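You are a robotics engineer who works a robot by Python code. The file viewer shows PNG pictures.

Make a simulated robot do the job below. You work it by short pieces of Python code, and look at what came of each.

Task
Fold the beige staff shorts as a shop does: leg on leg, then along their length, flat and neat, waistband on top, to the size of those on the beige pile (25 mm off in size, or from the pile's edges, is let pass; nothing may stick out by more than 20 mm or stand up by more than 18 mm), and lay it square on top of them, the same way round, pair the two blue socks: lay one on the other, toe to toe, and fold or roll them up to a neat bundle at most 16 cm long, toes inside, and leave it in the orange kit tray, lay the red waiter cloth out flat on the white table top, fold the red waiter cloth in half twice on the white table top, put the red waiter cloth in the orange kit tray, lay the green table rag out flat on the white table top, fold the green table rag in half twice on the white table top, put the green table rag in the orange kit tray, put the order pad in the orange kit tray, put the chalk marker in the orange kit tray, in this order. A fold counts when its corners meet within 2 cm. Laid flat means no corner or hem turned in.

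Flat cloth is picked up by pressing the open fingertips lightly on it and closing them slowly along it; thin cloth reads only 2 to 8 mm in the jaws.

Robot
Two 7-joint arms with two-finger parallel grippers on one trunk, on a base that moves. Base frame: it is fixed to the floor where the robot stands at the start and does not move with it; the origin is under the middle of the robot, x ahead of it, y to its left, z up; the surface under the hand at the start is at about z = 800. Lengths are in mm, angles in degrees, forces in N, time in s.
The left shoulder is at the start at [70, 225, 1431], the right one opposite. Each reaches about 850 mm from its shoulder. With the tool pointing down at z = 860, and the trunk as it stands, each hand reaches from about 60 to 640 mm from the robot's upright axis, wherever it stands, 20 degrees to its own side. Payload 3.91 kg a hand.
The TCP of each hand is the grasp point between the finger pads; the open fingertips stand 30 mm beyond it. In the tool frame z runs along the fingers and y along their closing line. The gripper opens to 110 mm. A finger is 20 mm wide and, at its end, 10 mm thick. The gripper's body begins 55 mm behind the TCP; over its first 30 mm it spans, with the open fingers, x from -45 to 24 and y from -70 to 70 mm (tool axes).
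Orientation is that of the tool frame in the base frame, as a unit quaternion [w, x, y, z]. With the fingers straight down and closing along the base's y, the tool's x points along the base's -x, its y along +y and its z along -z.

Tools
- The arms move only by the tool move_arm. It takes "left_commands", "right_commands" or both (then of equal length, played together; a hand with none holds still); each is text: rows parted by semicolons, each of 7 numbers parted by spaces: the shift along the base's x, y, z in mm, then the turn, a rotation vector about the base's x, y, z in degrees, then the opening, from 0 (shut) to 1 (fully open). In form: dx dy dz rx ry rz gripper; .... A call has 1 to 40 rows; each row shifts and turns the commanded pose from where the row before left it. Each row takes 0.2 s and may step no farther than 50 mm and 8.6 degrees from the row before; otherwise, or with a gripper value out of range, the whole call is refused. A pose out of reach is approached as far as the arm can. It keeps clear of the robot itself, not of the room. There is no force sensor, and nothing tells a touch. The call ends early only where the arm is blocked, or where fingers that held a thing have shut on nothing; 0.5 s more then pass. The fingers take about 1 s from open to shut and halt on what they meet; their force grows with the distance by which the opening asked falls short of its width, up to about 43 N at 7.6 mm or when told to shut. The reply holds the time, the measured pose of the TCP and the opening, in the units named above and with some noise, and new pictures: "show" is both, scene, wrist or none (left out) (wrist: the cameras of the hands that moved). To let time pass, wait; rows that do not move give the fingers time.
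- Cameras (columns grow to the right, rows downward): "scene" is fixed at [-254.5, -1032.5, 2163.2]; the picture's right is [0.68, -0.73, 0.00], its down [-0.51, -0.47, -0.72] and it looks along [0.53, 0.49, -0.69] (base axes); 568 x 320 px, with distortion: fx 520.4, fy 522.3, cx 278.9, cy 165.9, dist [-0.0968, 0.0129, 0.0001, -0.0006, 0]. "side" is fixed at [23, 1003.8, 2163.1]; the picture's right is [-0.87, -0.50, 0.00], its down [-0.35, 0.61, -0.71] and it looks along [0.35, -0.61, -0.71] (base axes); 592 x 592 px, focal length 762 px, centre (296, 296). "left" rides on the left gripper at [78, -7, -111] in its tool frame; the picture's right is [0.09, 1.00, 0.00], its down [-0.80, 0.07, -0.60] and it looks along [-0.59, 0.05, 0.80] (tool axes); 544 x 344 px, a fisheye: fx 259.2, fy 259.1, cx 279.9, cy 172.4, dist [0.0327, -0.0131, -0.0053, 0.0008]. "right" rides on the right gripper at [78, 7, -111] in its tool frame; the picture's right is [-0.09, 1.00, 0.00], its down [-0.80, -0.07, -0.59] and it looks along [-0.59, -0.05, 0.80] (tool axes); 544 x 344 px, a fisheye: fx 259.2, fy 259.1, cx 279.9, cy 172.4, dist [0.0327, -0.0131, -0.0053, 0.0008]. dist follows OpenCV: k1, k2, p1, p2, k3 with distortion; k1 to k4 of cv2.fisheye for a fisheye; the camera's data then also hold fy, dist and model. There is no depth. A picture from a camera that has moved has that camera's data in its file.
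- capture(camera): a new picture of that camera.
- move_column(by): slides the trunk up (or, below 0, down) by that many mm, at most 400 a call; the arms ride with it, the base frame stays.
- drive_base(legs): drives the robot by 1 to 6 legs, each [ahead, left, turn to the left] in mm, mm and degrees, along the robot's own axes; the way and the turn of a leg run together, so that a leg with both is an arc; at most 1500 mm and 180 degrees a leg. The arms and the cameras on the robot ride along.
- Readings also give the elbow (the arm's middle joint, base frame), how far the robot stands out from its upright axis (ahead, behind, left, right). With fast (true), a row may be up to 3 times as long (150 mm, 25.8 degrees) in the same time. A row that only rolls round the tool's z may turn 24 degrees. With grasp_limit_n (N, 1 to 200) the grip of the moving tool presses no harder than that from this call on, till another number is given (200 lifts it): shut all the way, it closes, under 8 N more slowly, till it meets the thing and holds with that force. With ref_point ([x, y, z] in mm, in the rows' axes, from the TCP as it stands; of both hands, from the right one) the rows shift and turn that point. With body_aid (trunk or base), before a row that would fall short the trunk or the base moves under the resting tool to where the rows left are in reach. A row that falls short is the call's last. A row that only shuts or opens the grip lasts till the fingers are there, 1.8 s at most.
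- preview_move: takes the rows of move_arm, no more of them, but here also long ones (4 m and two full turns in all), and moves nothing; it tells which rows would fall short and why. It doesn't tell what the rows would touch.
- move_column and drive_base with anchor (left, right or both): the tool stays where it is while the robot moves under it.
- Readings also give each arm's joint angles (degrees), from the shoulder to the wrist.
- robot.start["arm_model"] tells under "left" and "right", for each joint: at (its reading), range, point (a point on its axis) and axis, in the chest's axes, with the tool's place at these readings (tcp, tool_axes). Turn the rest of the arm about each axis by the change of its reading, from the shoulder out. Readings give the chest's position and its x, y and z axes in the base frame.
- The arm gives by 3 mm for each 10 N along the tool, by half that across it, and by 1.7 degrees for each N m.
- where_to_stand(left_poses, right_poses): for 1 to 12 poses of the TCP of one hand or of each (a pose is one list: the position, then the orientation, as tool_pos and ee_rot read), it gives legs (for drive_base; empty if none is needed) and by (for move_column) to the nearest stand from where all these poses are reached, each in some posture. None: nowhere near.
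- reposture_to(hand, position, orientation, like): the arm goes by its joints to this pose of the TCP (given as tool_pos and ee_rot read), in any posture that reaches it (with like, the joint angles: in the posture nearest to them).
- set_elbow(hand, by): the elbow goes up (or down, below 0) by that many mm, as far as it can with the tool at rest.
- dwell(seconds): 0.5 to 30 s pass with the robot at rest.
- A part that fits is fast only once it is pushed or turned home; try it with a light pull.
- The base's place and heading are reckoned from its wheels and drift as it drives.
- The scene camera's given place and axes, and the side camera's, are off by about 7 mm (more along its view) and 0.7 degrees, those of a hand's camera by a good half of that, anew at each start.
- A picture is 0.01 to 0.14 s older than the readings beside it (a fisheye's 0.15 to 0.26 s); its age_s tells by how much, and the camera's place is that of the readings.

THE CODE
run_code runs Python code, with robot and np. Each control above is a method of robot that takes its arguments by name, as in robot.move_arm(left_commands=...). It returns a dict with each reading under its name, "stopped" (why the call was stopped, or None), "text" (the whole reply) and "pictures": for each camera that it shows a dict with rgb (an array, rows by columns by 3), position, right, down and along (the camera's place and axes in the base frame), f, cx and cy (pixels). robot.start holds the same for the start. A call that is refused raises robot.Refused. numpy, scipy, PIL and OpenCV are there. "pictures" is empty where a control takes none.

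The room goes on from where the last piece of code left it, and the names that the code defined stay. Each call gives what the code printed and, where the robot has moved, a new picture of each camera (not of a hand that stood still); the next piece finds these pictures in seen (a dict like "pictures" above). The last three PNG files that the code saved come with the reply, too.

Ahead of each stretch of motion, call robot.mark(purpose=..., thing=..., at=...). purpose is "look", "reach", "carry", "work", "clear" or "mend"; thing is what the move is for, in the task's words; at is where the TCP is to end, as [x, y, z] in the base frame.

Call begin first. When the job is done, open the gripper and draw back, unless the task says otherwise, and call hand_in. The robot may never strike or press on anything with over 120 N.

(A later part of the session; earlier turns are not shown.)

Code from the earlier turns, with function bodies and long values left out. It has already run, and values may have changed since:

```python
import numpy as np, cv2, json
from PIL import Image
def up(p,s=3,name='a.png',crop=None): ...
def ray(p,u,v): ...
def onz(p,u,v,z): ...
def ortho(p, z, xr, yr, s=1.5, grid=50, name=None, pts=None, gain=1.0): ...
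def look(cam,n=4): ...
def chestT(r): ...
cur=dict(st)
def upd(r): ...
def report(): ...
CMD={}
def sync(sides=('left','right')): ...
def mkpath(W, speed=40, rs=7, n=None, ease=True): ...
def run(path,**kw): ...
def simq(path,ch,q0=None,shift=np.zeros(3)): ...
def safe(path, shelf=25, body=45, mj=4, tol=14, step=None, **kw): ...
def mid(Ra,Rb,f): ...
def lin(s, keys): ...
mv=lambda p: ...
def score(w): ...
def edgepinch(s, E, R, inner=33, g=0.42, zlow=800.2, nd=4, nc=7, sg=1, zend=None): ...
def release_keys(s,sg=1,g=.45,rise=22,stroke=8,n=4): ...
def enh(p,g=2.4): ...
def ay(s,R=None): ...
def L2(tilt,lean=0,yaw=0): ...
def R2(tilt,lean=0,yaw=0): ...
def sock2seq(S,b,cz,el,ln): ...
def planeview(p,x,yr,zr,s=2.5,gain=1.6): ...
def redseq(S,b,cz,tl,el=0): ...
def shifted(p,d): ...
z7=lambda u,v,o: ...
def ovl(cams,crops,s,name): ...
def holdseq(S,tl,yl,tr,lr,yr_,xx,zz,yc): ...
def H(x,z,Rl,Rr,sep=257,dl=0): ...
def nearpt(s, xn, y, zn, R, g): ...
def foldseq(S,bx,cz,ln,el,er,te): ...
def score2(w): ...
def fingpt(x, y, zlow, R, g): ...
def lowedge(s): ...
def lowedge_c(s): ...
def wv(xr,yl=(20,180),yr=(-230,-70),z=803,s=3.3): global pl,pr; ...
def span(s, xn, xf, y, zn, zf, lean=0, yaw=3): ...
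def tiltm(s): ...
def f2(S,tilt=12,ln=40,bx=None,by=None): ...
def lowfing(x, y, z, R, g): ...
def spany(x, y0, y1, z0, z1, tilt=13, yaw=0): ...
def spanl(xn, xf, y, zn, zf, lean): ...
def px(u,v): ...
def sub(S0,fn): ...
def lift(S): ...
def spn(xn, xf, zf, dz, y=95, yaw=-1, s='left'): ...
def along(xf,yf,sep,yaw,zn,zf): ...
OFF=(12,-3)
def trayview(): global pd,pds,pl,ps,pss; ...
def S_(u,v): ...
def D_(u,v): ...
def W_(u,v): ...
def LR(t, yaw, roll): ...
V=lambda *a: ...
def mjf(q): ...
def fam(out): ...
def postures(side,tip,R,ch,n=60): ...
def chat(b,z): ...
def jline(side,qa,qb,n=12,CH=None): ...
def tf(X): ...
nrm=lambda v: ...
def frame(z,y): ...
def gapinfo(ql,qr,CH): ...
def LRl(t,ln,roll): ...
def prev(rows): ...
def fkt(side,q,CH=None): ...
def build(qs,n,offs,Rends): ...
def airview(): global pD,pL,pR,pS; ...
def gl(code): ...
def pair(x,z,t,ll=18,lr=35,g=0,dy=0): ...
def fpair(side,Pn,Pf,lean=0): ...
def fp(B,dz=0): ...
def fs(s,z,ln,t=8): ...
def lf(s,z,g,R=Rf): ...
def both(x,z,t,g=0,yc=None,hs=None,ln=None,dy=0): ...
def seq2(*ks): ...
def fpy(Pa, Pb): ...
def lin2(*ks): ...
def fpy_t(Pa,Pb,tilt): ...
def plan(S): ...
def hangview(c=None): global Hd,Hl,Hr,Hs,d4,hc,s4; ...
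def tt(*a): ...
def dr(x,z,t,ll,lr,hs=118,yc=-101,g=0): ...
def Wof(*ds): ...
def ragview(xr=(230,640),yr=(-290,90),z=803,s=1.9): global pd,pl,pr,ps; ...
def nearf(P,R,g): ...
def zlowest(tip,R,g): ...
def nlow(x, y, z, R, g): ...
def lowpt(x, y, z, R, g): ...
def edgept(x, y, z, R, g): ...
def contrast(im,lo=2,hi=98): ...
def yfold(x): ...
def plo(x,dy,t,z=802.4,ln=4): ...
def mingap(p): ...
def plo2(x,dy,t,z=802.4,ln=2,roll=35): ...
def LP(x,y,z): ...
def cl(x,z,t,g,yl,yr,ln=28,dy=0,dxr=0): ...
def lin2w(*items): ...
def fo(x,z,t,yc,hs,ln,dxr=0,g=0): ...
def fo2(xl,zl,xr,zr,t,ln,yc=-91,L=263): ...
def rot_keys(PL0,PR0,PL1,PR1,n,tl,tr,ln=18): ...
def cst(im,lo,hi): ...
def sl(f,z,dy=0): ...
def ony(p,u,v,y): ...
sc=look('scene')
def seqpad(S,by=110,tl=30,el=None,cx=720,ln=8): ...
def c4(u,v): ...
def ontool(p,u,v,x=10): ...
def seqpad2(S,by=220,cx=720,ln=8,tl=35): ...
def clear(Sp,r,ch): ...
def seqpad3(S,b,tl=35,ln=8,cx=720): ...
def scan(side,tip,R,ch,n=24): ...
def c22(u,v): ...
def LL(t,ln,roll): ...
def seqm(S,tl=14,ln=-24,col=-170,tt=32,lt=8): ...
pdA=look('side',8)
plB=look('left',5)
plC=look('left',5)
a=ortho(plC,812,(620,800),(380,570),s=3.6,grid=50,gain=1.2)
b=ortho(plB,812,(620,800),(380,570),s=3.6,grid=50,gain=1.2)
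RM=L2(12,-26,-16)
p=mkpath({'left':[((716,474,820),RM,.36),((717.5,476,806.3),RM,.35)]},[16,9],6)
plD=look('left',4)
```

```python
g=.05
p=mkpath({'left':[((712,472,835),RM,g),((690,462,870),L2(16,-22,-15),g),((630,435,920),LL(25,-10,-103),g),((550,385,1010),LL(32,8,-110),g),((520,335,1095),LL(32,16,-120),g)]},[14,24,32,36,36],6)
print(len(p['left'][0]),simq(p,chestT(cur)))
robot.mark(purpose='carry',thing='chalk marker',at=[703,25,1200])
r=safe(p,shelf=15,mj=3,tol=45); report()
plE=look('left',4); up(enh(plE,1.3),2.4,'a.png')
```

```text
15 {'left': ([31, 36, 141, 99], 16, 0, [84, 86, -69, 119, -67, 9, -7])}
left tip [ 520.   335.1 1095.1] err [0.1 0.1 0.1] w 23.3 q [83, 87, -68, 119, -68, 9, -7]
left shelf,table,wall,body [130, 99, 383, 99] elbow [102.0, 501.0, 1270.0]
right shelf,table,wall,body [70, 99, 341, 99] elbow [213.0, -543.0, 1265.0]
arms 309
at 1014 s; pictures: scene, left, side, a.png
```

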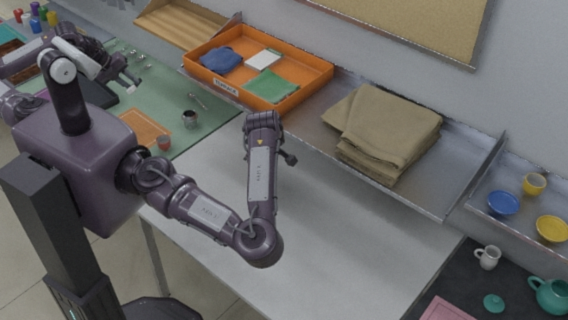

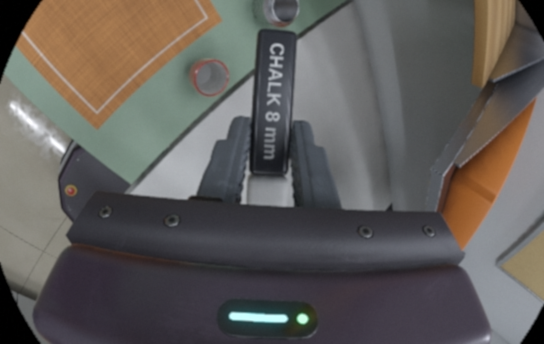

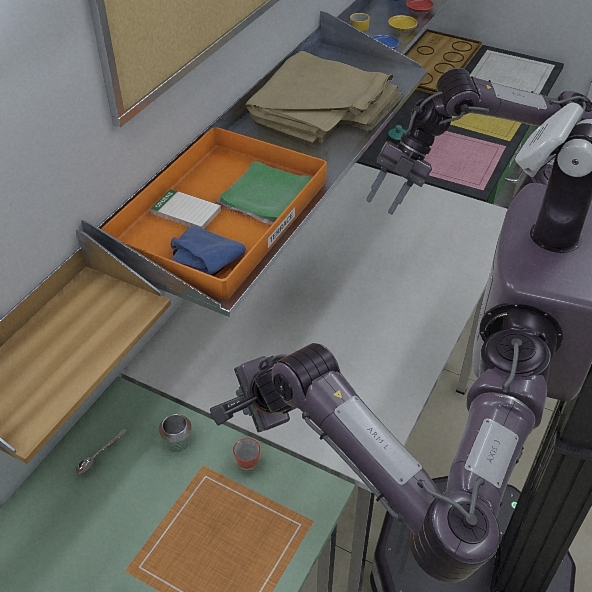

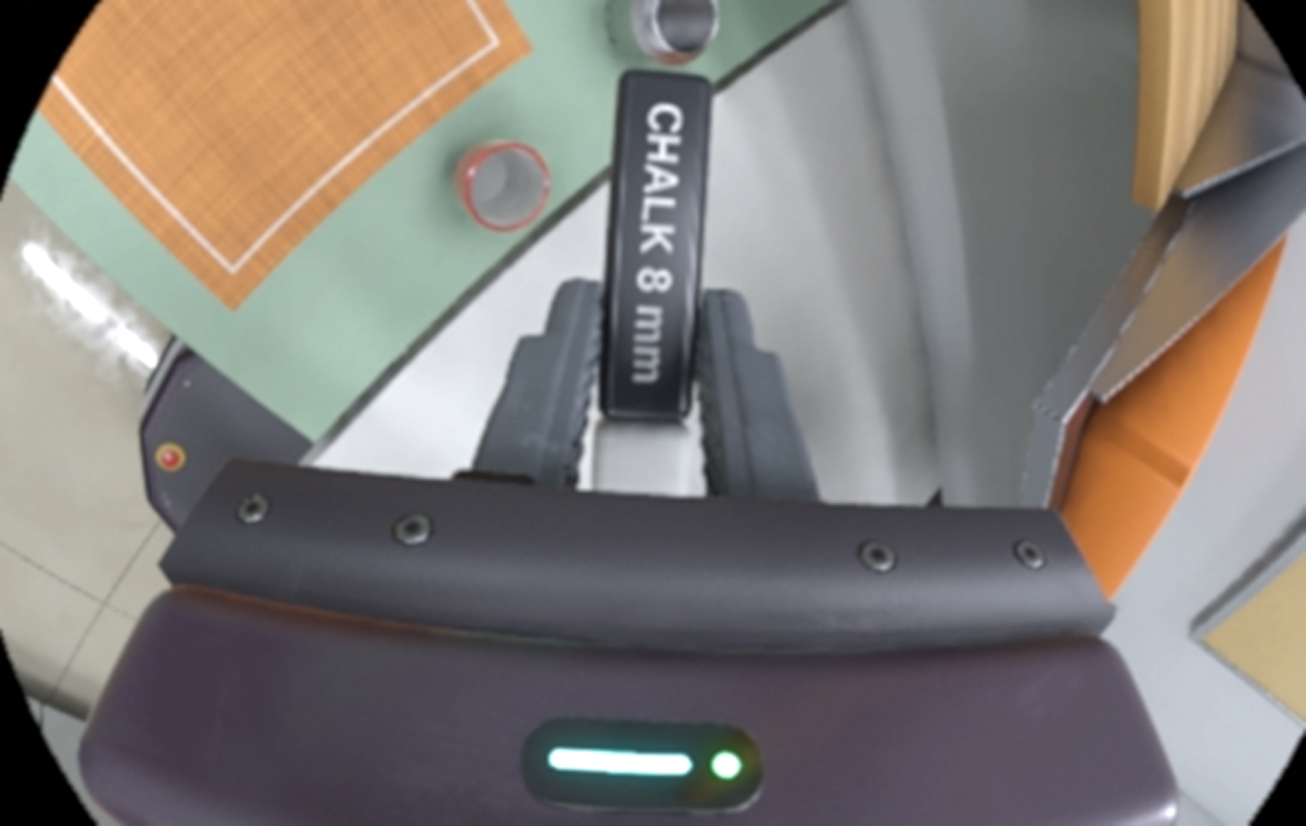

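```python
robot.mark(purpose='carry',thing='chalk marker',at=[707,20,1200])
r=upd(robot.move_column(by=170)); print(r['stopped']); sync()
RT=L2(3,-26,-89)
for tl in (3,6):
  for mids in [((590,200,1300),LL(33,16,-145)),((600,200,1290),LL(36,18,-145))]:
    RT=L2(tl,-26,-89)
    p=mkpath({'left':[(mids[0],mids[1],g),((685,70,1275),LL(31,11,-168),g),((718,20,1228),RT,g),((722,20,1173),RT,g)]},[36,32,20,12],6)
    print(tl,len(p['left'][0]),simq(p,chestT(cur)))
```

```text
None
3 20 {'left': ([22, 99, 146, 99], 15, 0, [100, 3, -106, 66, -63, -5, -33])}
3 20 {'left': ([22, 99, 146, 99], 15, 0, [100, 3, -106, 66, -63, -5, -33])}
6 20 {'left': ([20, 99, 147, 99], 16, 0, [99, 5, -105, 68, -61, -4, -33])}
6 20 {'left': ([20, 99, 147, 99], 17, 0, [99, 5, -105, 68, -61, -4, -33])}
at 1017 s; pictures: scene, right, left, side
```

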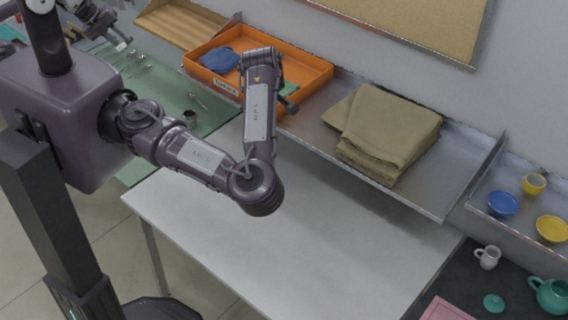

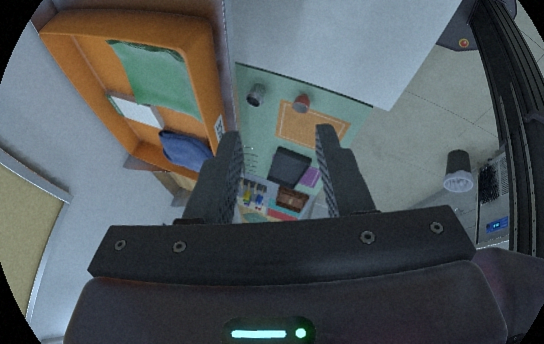

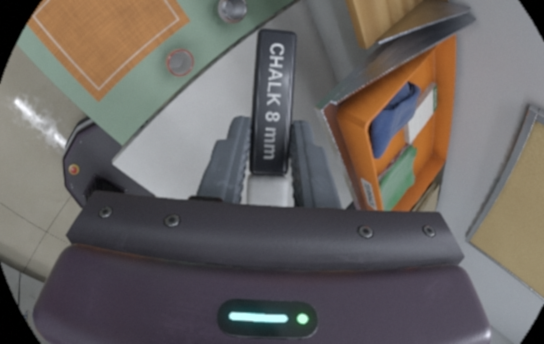

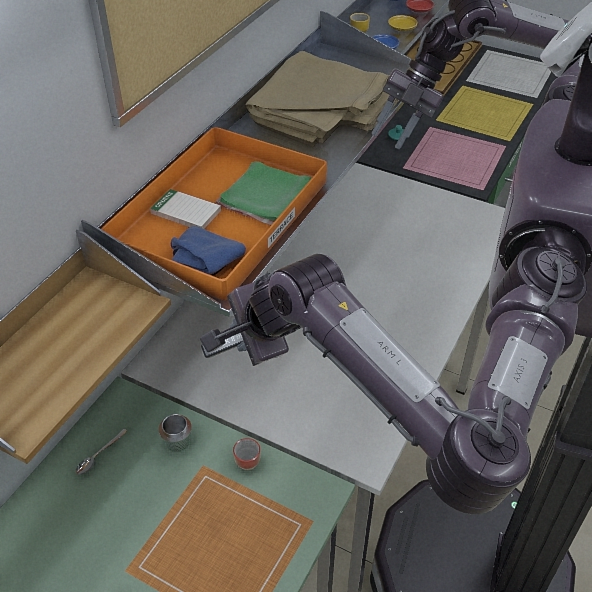

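```python
RT=L2(3,-26,-89)
p=mkpath({'left':[((595,200,1295),LL(35,17,-145),g),((685,70,1275),LL(31,11,-168),g),((720,20,1222),RT,g)]},[36,32,20],6)
r=safe(p,shelf=15,mj=3,tol=45); report()
plF=look('left',5); prF=look('right',5); pd=look('side',6)
ortho(plF,1166,(600,950),(-150,200),s=2.6,grid=50,gain=1.2,name='a.png'); up(enh(plF,1.3),2.4,'b.png')
ortho(prF,1166,(600,950),(-150,200),s=2.6,grid=50,gain=1.3,name='c.png'); print(plF['position'],prF['position'])
```

```text
left tip [ 720.1   20.1 1223.9] err [-0.1  0.3  1.8] w 23.3 q [105, 5, -101, 70, -68, -4, -32]
left shelf,table,wall,body [71, 99, 154, 99] elbow [400.0, 255.0, 1505.0]
right shelf,table,wall,body [184, 99, 341, 99] elbow [211.0, -543.0, 1435.0]
arms 226
[ 721.85217674   31.05119409 1374.33407543] [ 502.20958315 -373.70129814 1363.56027579]
at 1021 s; pictures: scene, left, side, a.png, b.png, c.png
```

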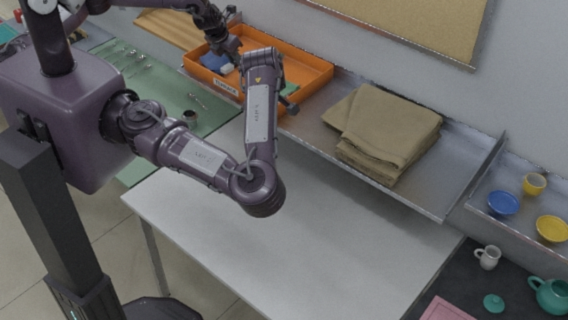

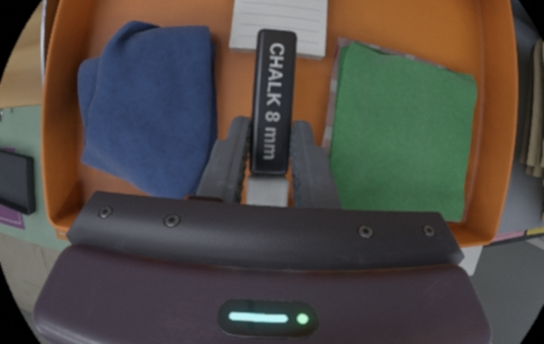

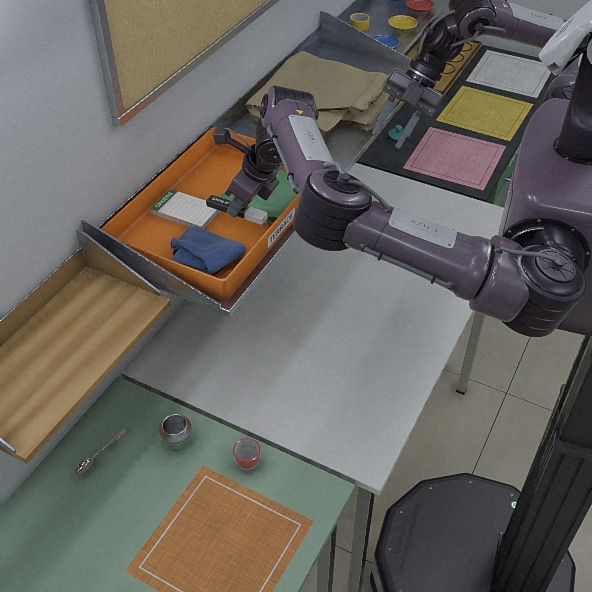

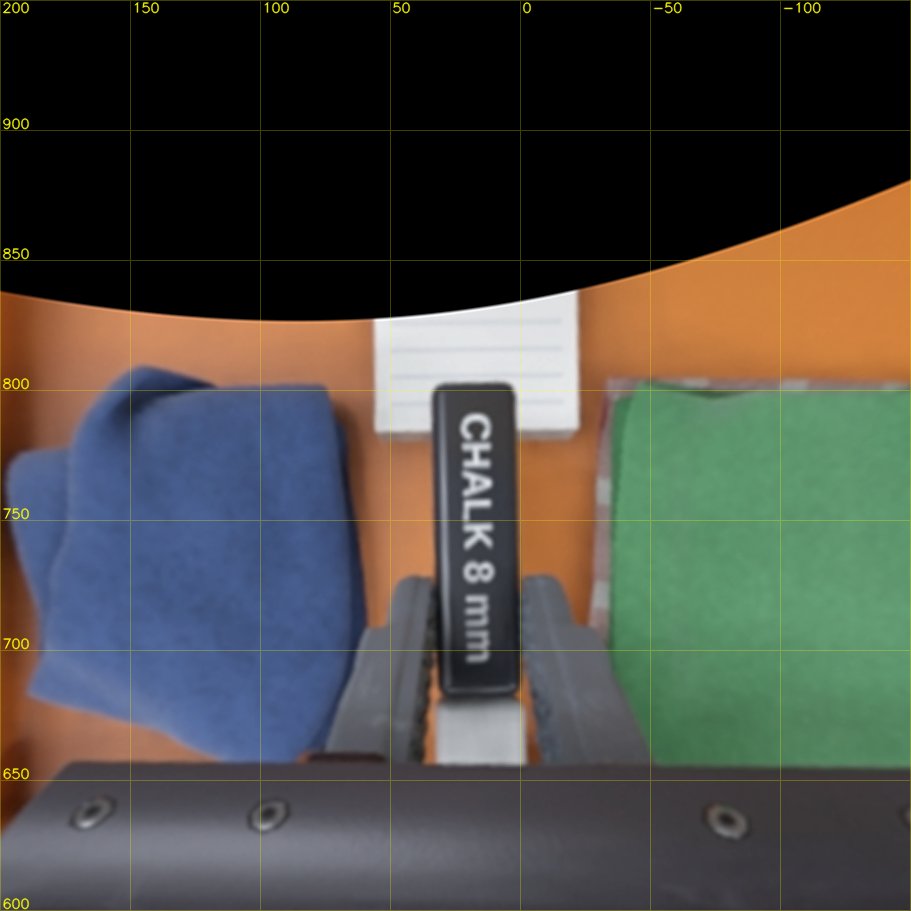

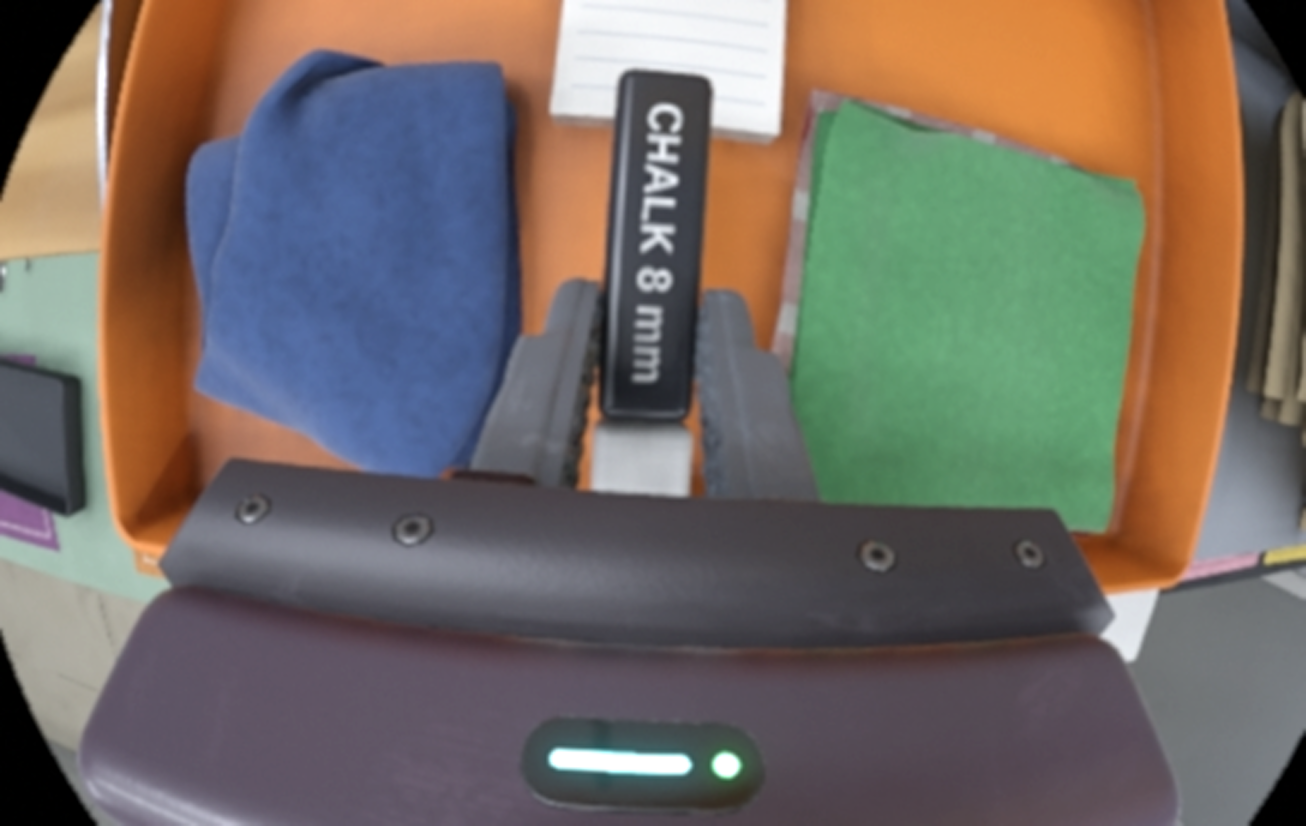

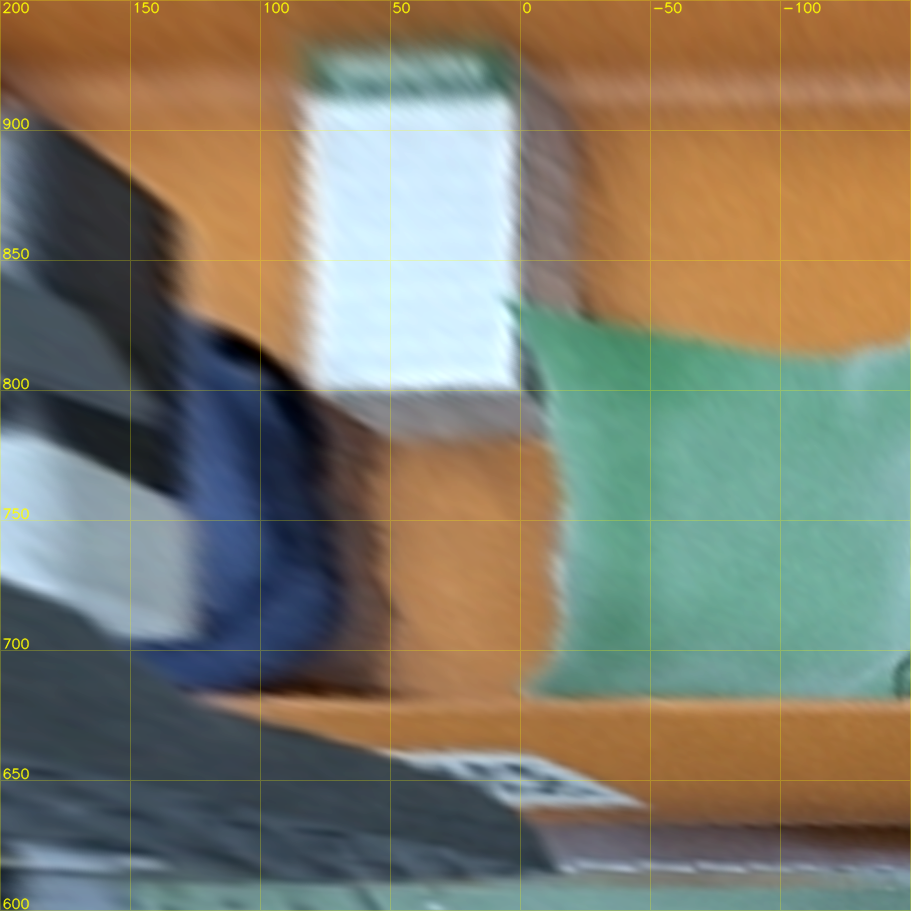

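```python
print([onz(plF,u/2.4,v/2.4,1167).round().tolist() for u,v in[(1108,537),(188,497)]])
p=mkpath({'left':[((718.5,18.5,1192),RT,g),((718,18,1171.5),RT,g)]},[16,9],6)
robot.mark(purpose='carry',thing='chalk marker',at=list(np.array([718,18,1171.5])-30*RT[:,2]))
r=safe(p,shelf=15,mj=3,tol=45)
plG=look('left',5); pd=look('side',6); up(enh(plG,1.3),2.4,'a.png'); up(enh(pd,1.2),5,'b.png',(110,110,330,300))
```

```text
[[640.0, -206.0, 1167.0], [639.0, 196.0, 1167.0]]
left tip [ 718.1   17.4 1174.9] err [-0.  -0.4  3.3] w 23.3 q [100, 5, -105, 70, -64, -6, -31]
at 1023 s; pictures: scene, left, side, a.png, b.png
```

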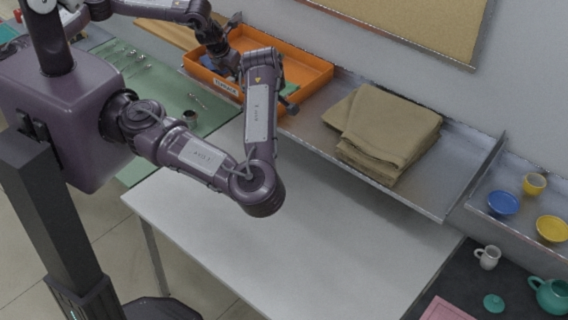

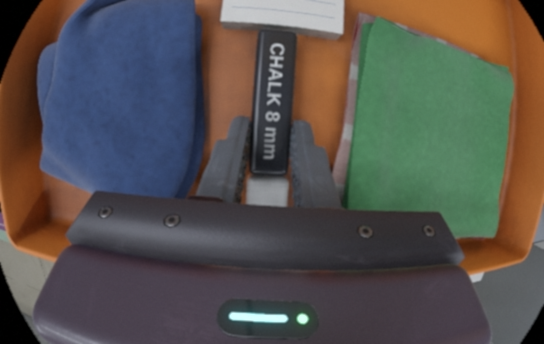

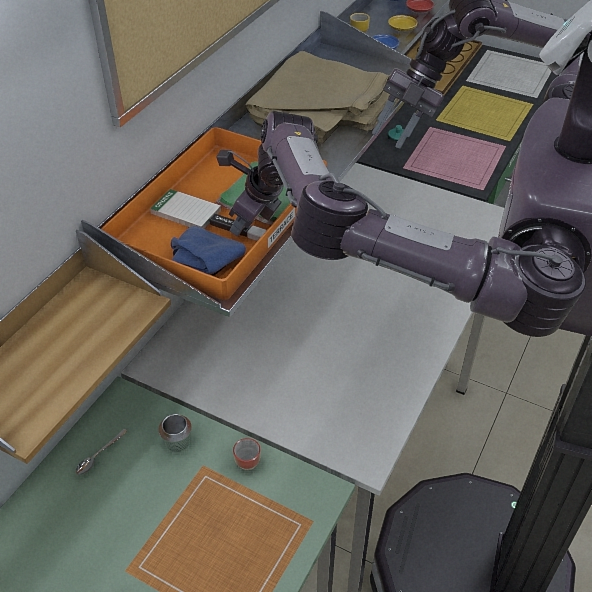

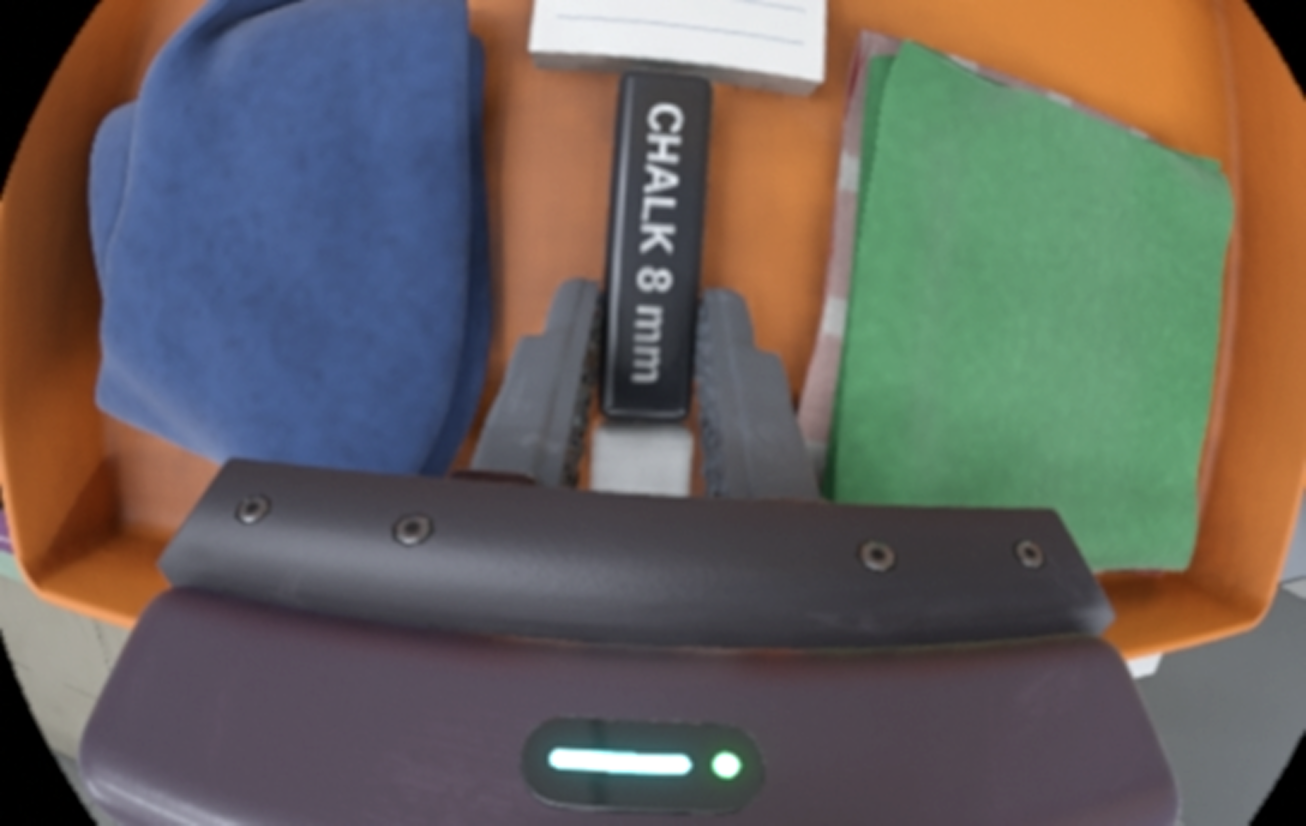

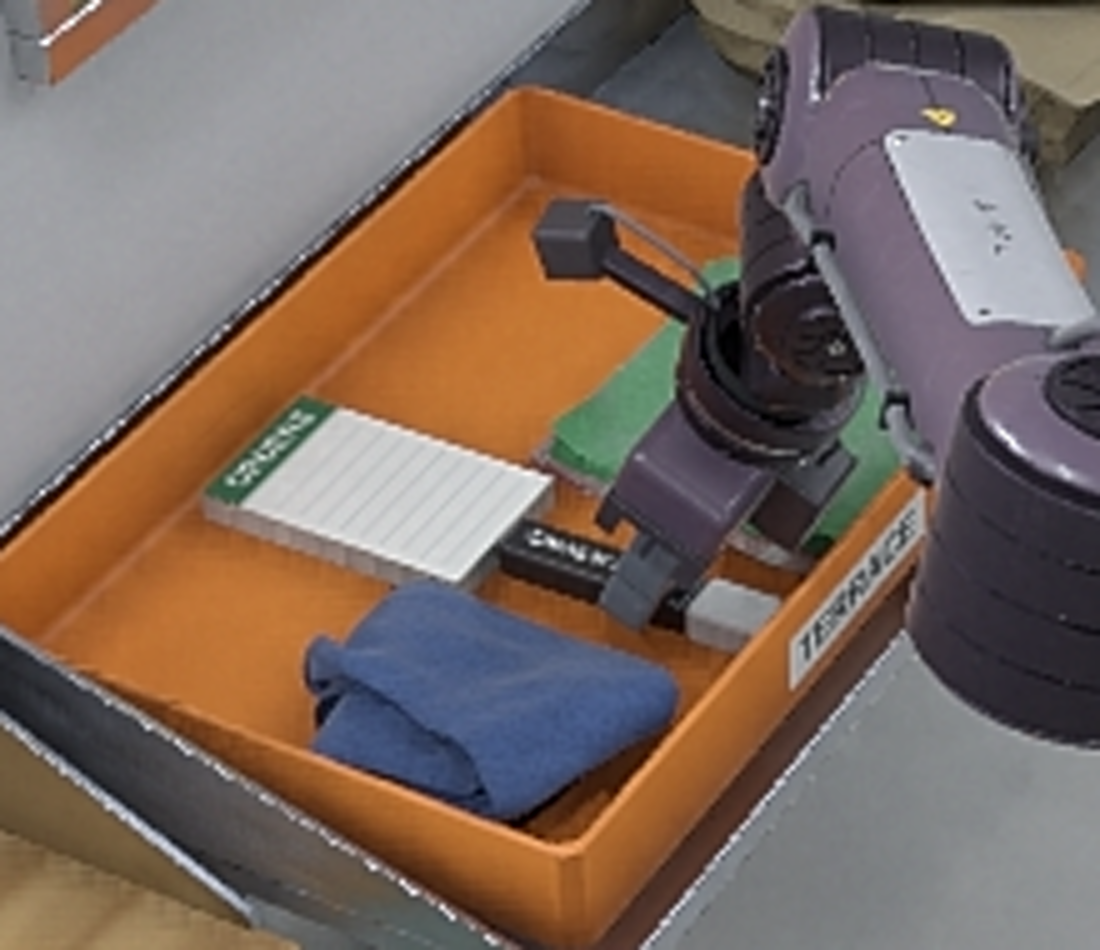

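```python
RE=LL(32,16,-150)
robot.mark(purpose='clear',thing='chalk marker',at=list(np.array([530,190,1295])-30*RE[:,2]))
r=run(lin('left',[(None,None,0.35,1)]))
assert cur['left_grip_width']>33
p=mkpath({'left':[((714,19,1215),RT,.35),((680,55,1275),LL(30,9,-173),.5),((600,130,1298),LL(32,15,-160),.7),((530,190,1295),RE,.8)]},[18,30,36,36],6)
print(len(p['left'][0]),simq(p,chestT(cur)))
r=safe(p,shelf=15,mj=3,tol=45); report()
ps=look('scene',10); pd=look('side',10)
up(enh(pd,1.2),4,'a.png',(70,20,430,330)); up(enh(ps,1.15),4,'b.png',(160,0,520,240))
```

```text
left tip [ 718.7   17.6 1172.4] err [ 0.6 -0.2  0.9] w 38.2 q [100, 5, -105, 70, -63, -6, -31]
13 {'left': ([27, 99, 151, 99], 15, 0, [108, 67, -87, 129, -69, 2, -8])}
left tip [ 529.8  191.2 1296.4] err [-0.3  1.3  1.2] w 86.3 q [108, 68, -86, 129, -69, 2, -8]
left shelf,table,wall,body [167, 99, 361, 99] elbow [194.0, 487.0, 1475.0]
right shelf,table,wall,body [184, 99, 341, 99] elbow [212.0, -543.0, 1435.0]
arms 309
at 1027 s; pictures: scene, left, side, a.png, b.png
```

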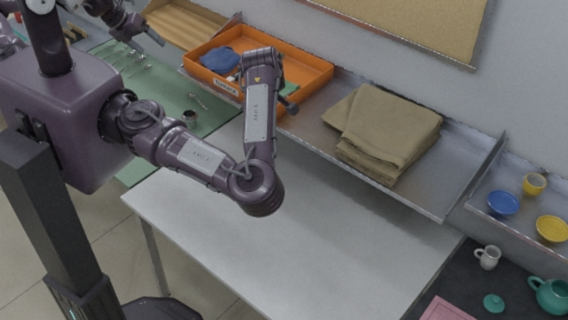

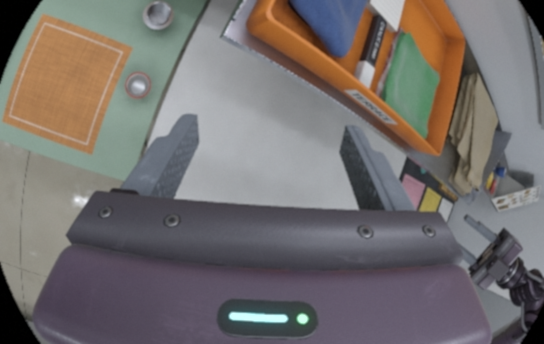

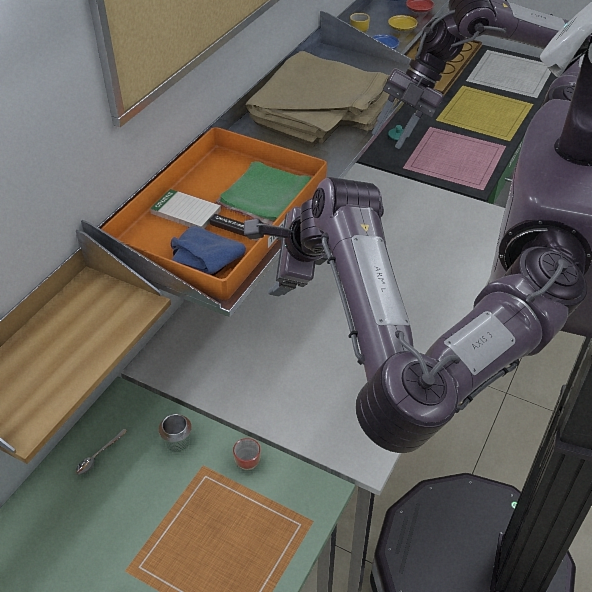

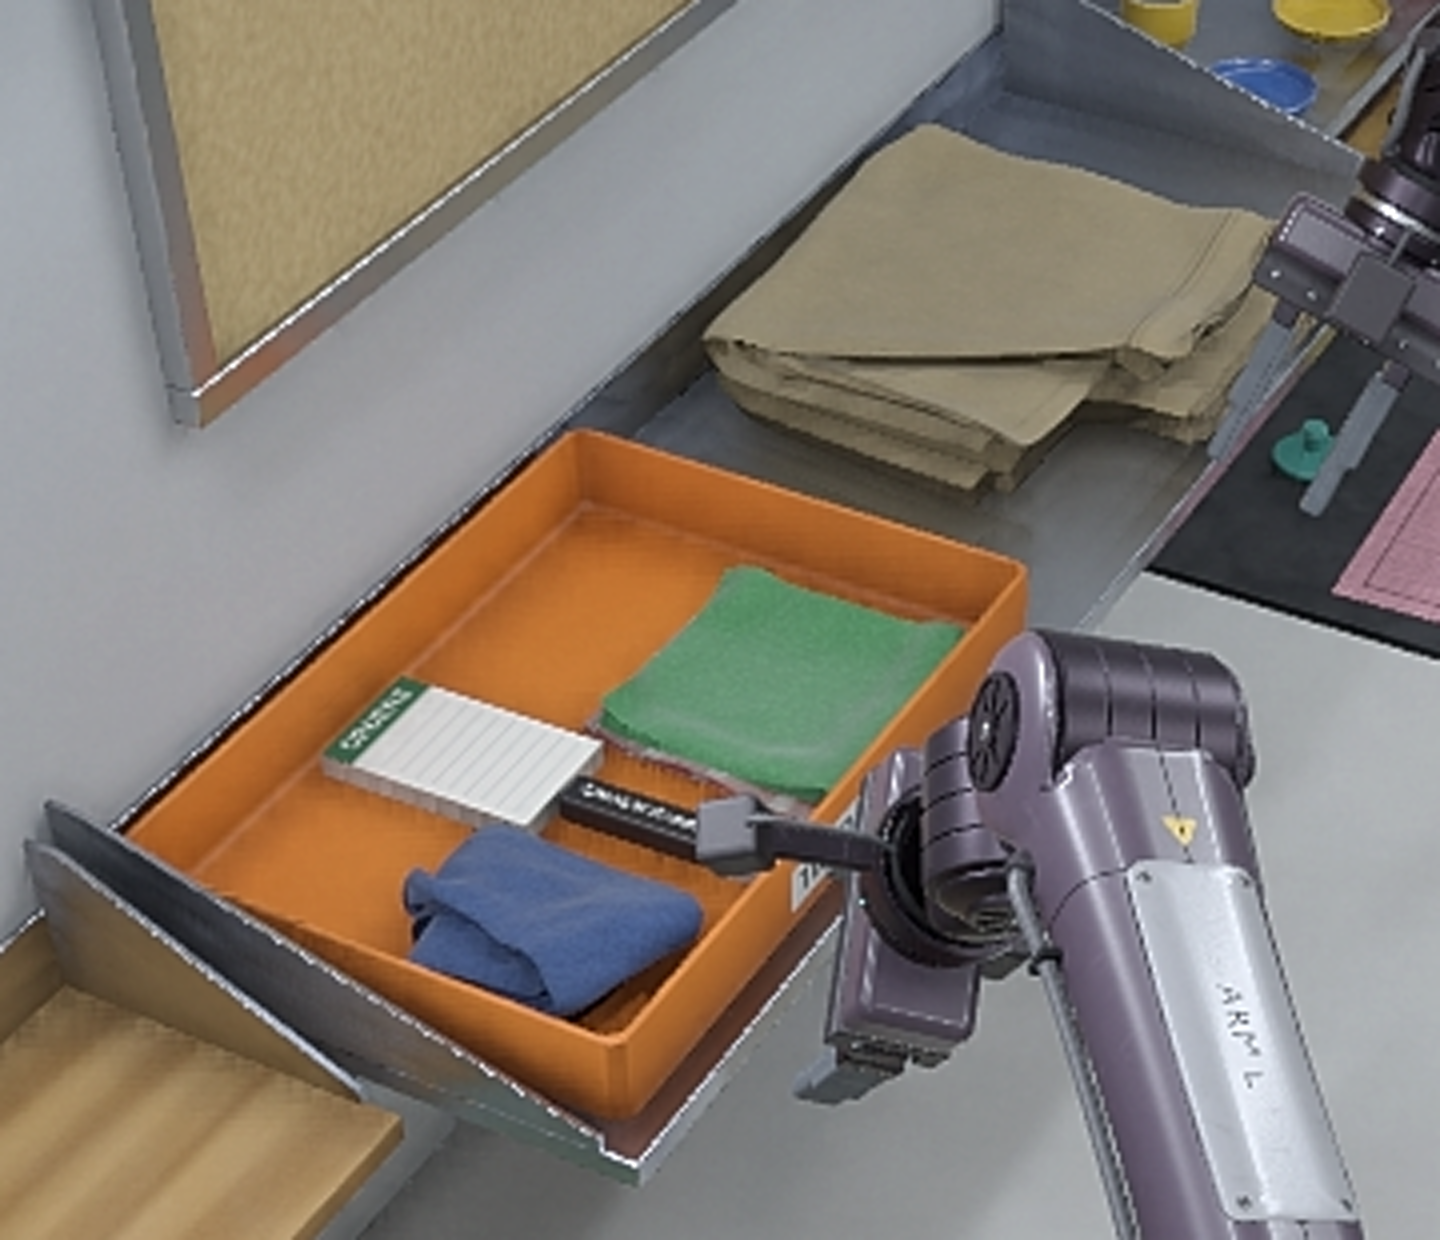

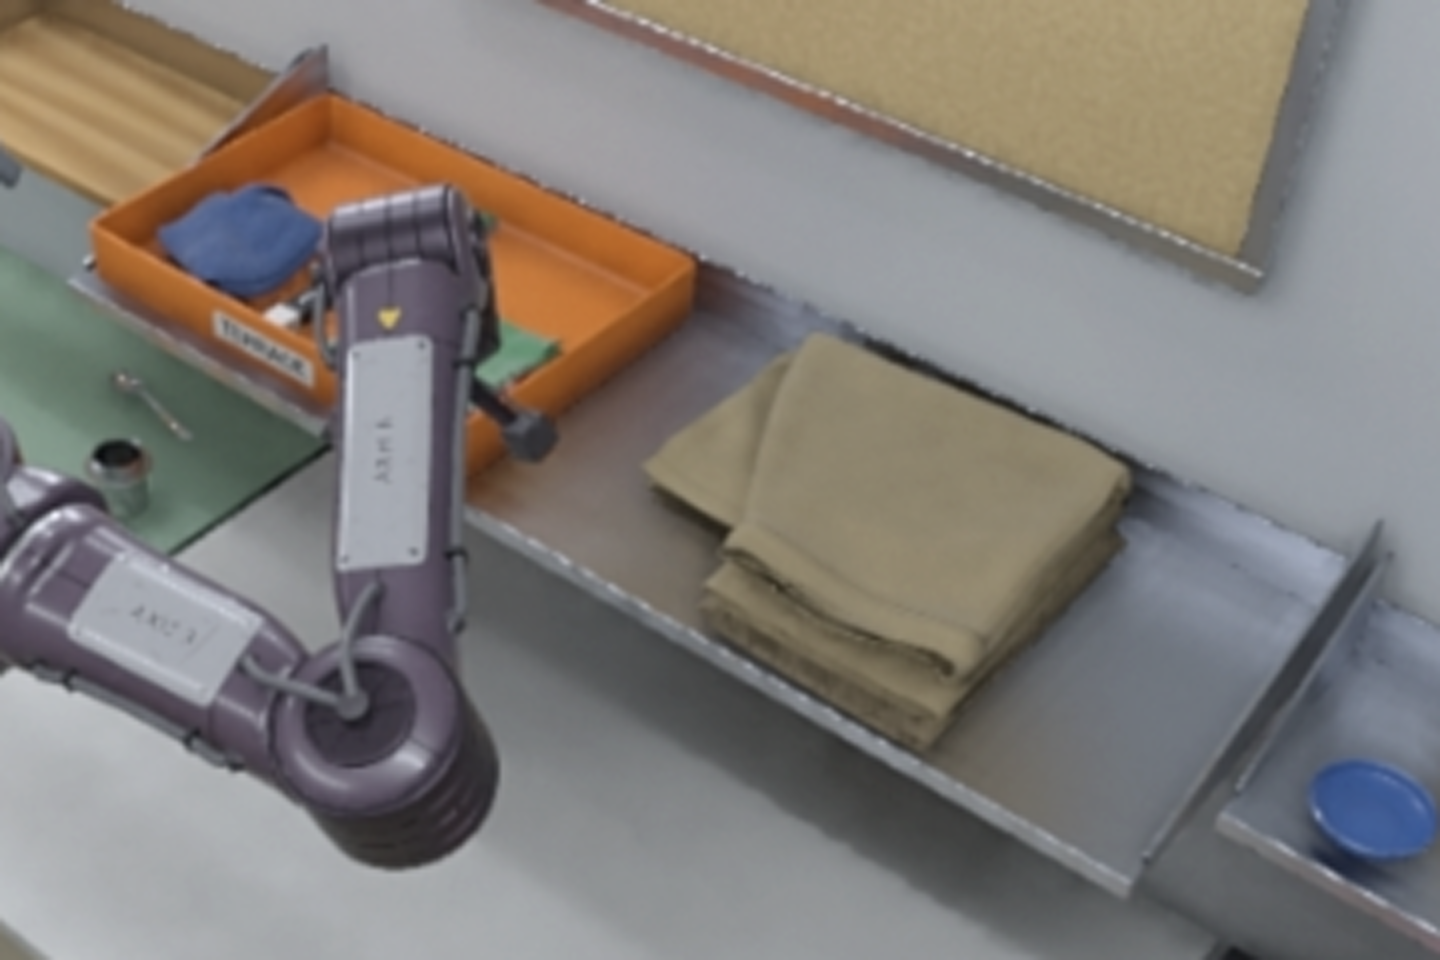

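```python
s0=robot.start['pictures']
Image.fromarray(np.vstack([cv2.resize(s0['scene']['rgb'],None,fx=2,fy=2,interpolation=cv2.INTER_CUBIC),cv2.resize(ps['rgb'],None,fx=2,fy=2,interpolation=cv2.INTER_CUBIC)])).save('a.png')
Image.fromarray(np.hstack([cv2.resize(s0['side']['rgb'],None,fx=1.4,fy=1.4,interpolation=cv2.INTER_CUBIC),cv2.resize(pd['rgb'],None,fx=1.4,fy=1.4,interpolation=cv2.INTER_CUBIC)])).save('b.png')
A=sc['rgb'][75:195,320:450].astype(float); B_=ps['rgb'][75:195,320:450].astype(float)
Image.fromarray(np.hstack([cv2.resize(x.astype(np.uint8),None,fx=5,fy=5,interpolation=cv2.INTER_CUBIC) for x in (A,B_)])).save('c.png')
print(cur['left_grip_width'], cur['right_grip_width'])
```

```text
86.3 43.3
at 1027 s; pictures: a.png, b.png, c.png
```

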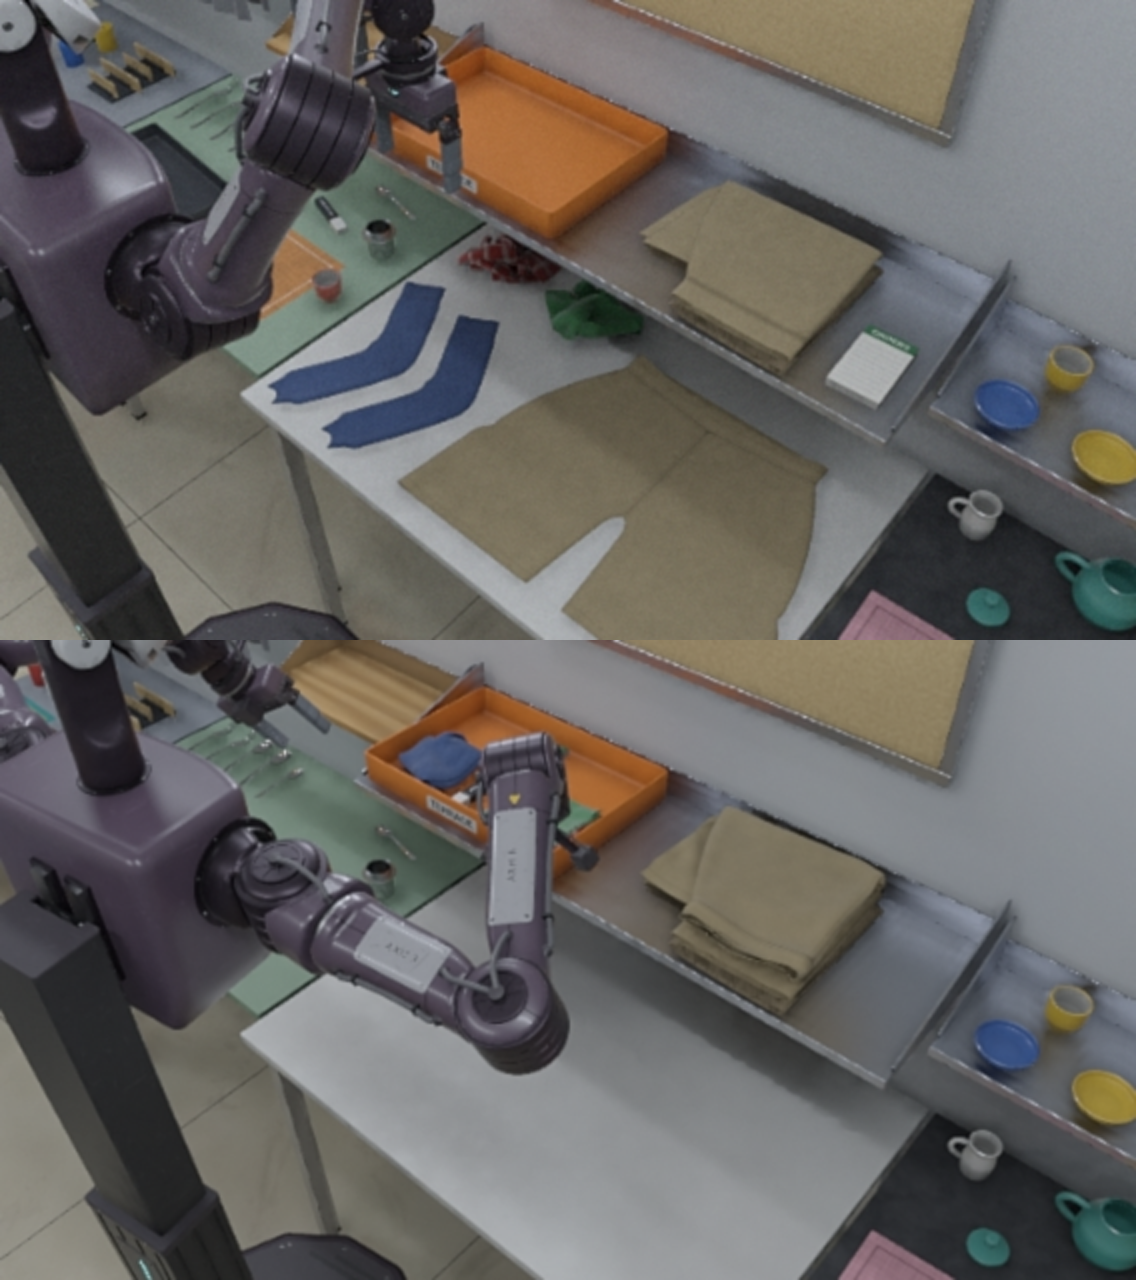

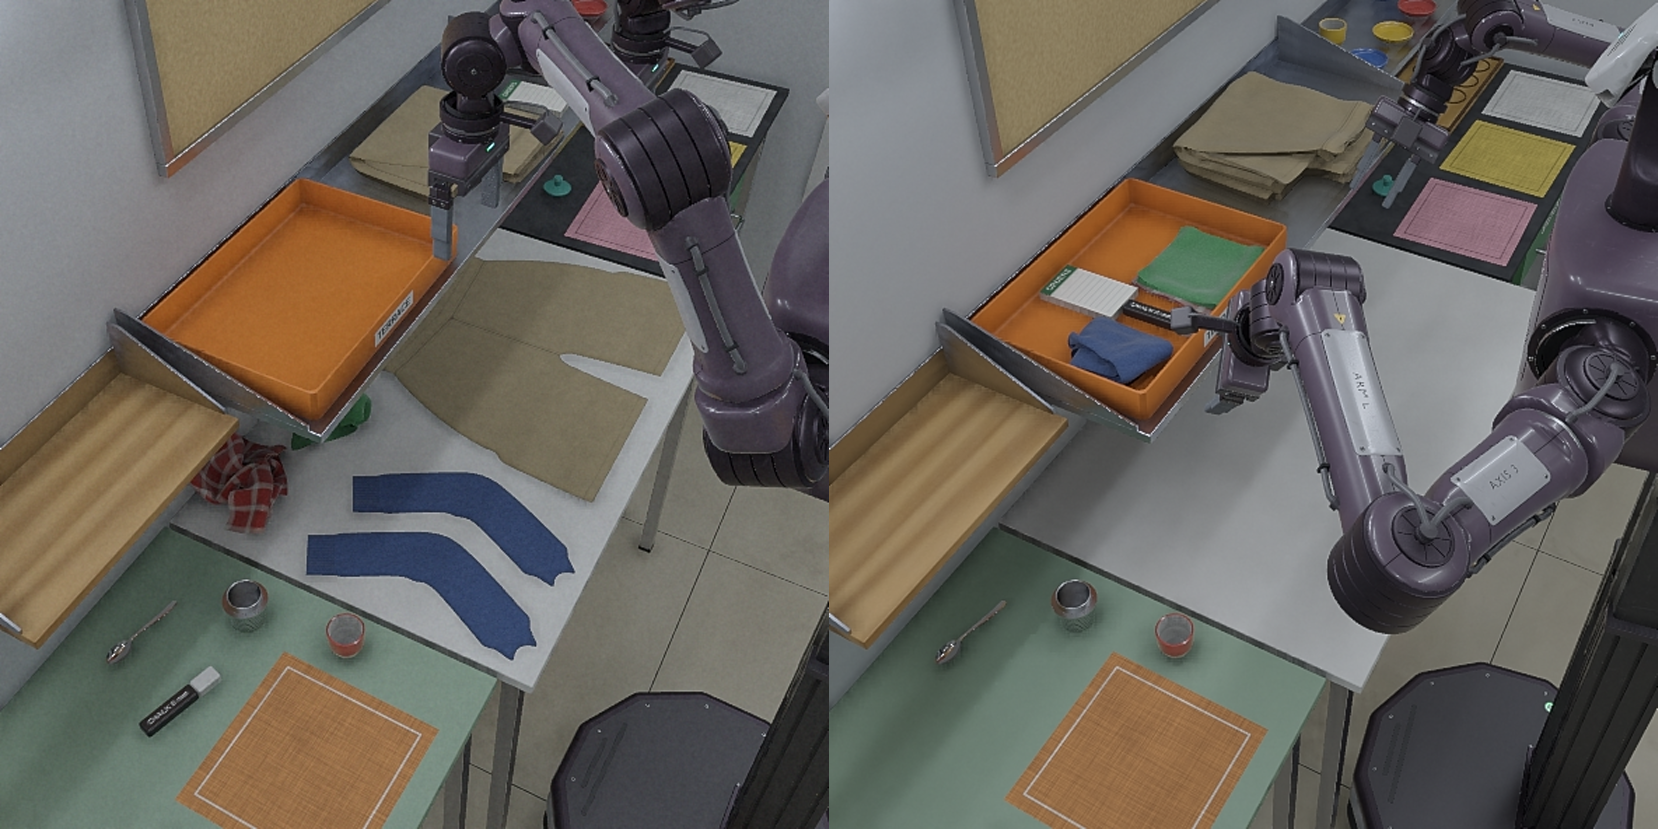

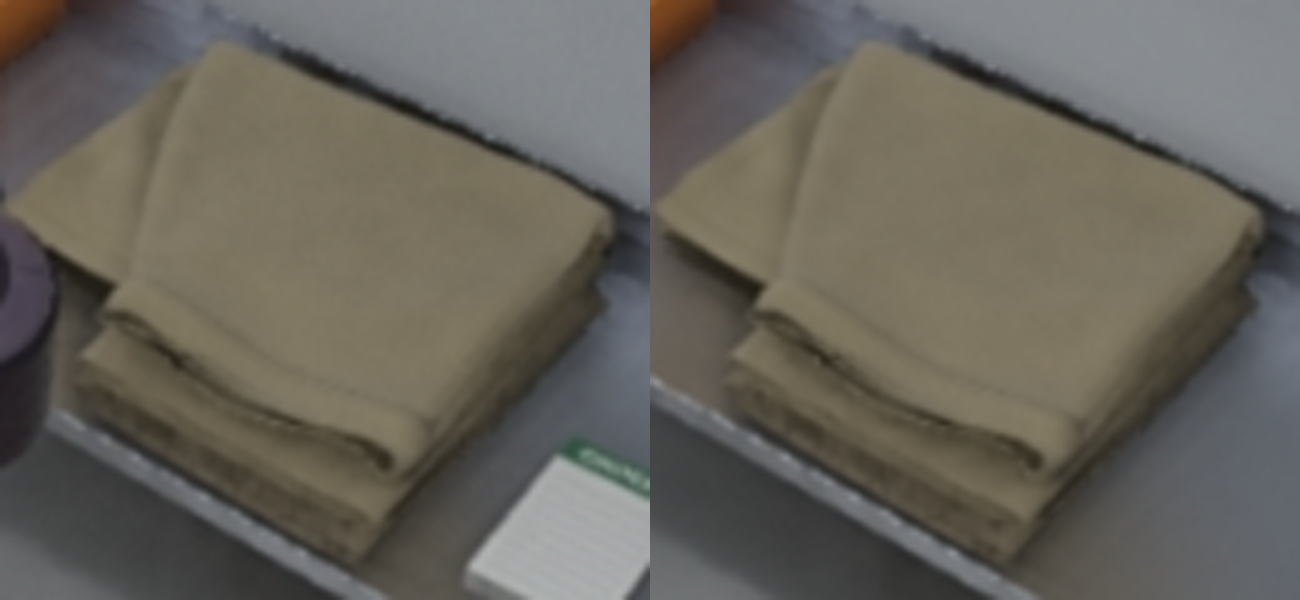

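```python
pss=shifted(ps,OFF); pds=shifted(pdA,OFF)
up(enh(ps,1.25),10,'a.png',(320,75,450,195))
pdB=look('side',10)
up(enh(pdB,1.3),8,'b.png',(240,40,410,150))
prZ=look('right',6); plZ=look('left',8)
up(enh(plZ,1.3),8,'c.png',(430,60,530,210))
# scene camera rays against the hand camera's rays from the approach to the pad
def tri2(p,u,v,o2,pt):
    o,d=ray(p,u,v); o2=V(*o2); d2=nrm(V(*pt)-o2); A=np.zeros((3,3)); b=np.zeros(3)
    for oo,dd in((o,d),(o2,d2)): M_=np.eye(3)-np.outer(dd,dd); A+=M_; b+=M_@oo
    X=np.linalg.solve(A,b); return X.round(),round(float(np.linalg.norm(np.cross(X-o,d))),1)
pq=shifted(ps,(1,-13))
cam=(559.6,-699.5,1302)
print('top waistband corner',tri2(pq,398.3,168,cam,(690,-590,1171)))
print('pile top corner',tri2(pq,395,178,cam,(648,-618,1171)))
```

```text
top waistband corner (array([ 647., -628., 1218.]), 3.0)
pile top corner (array([ 629., -635., 1202.]), 1.8)
at 1027 s; pictures: a.png, b.png, c.png
```

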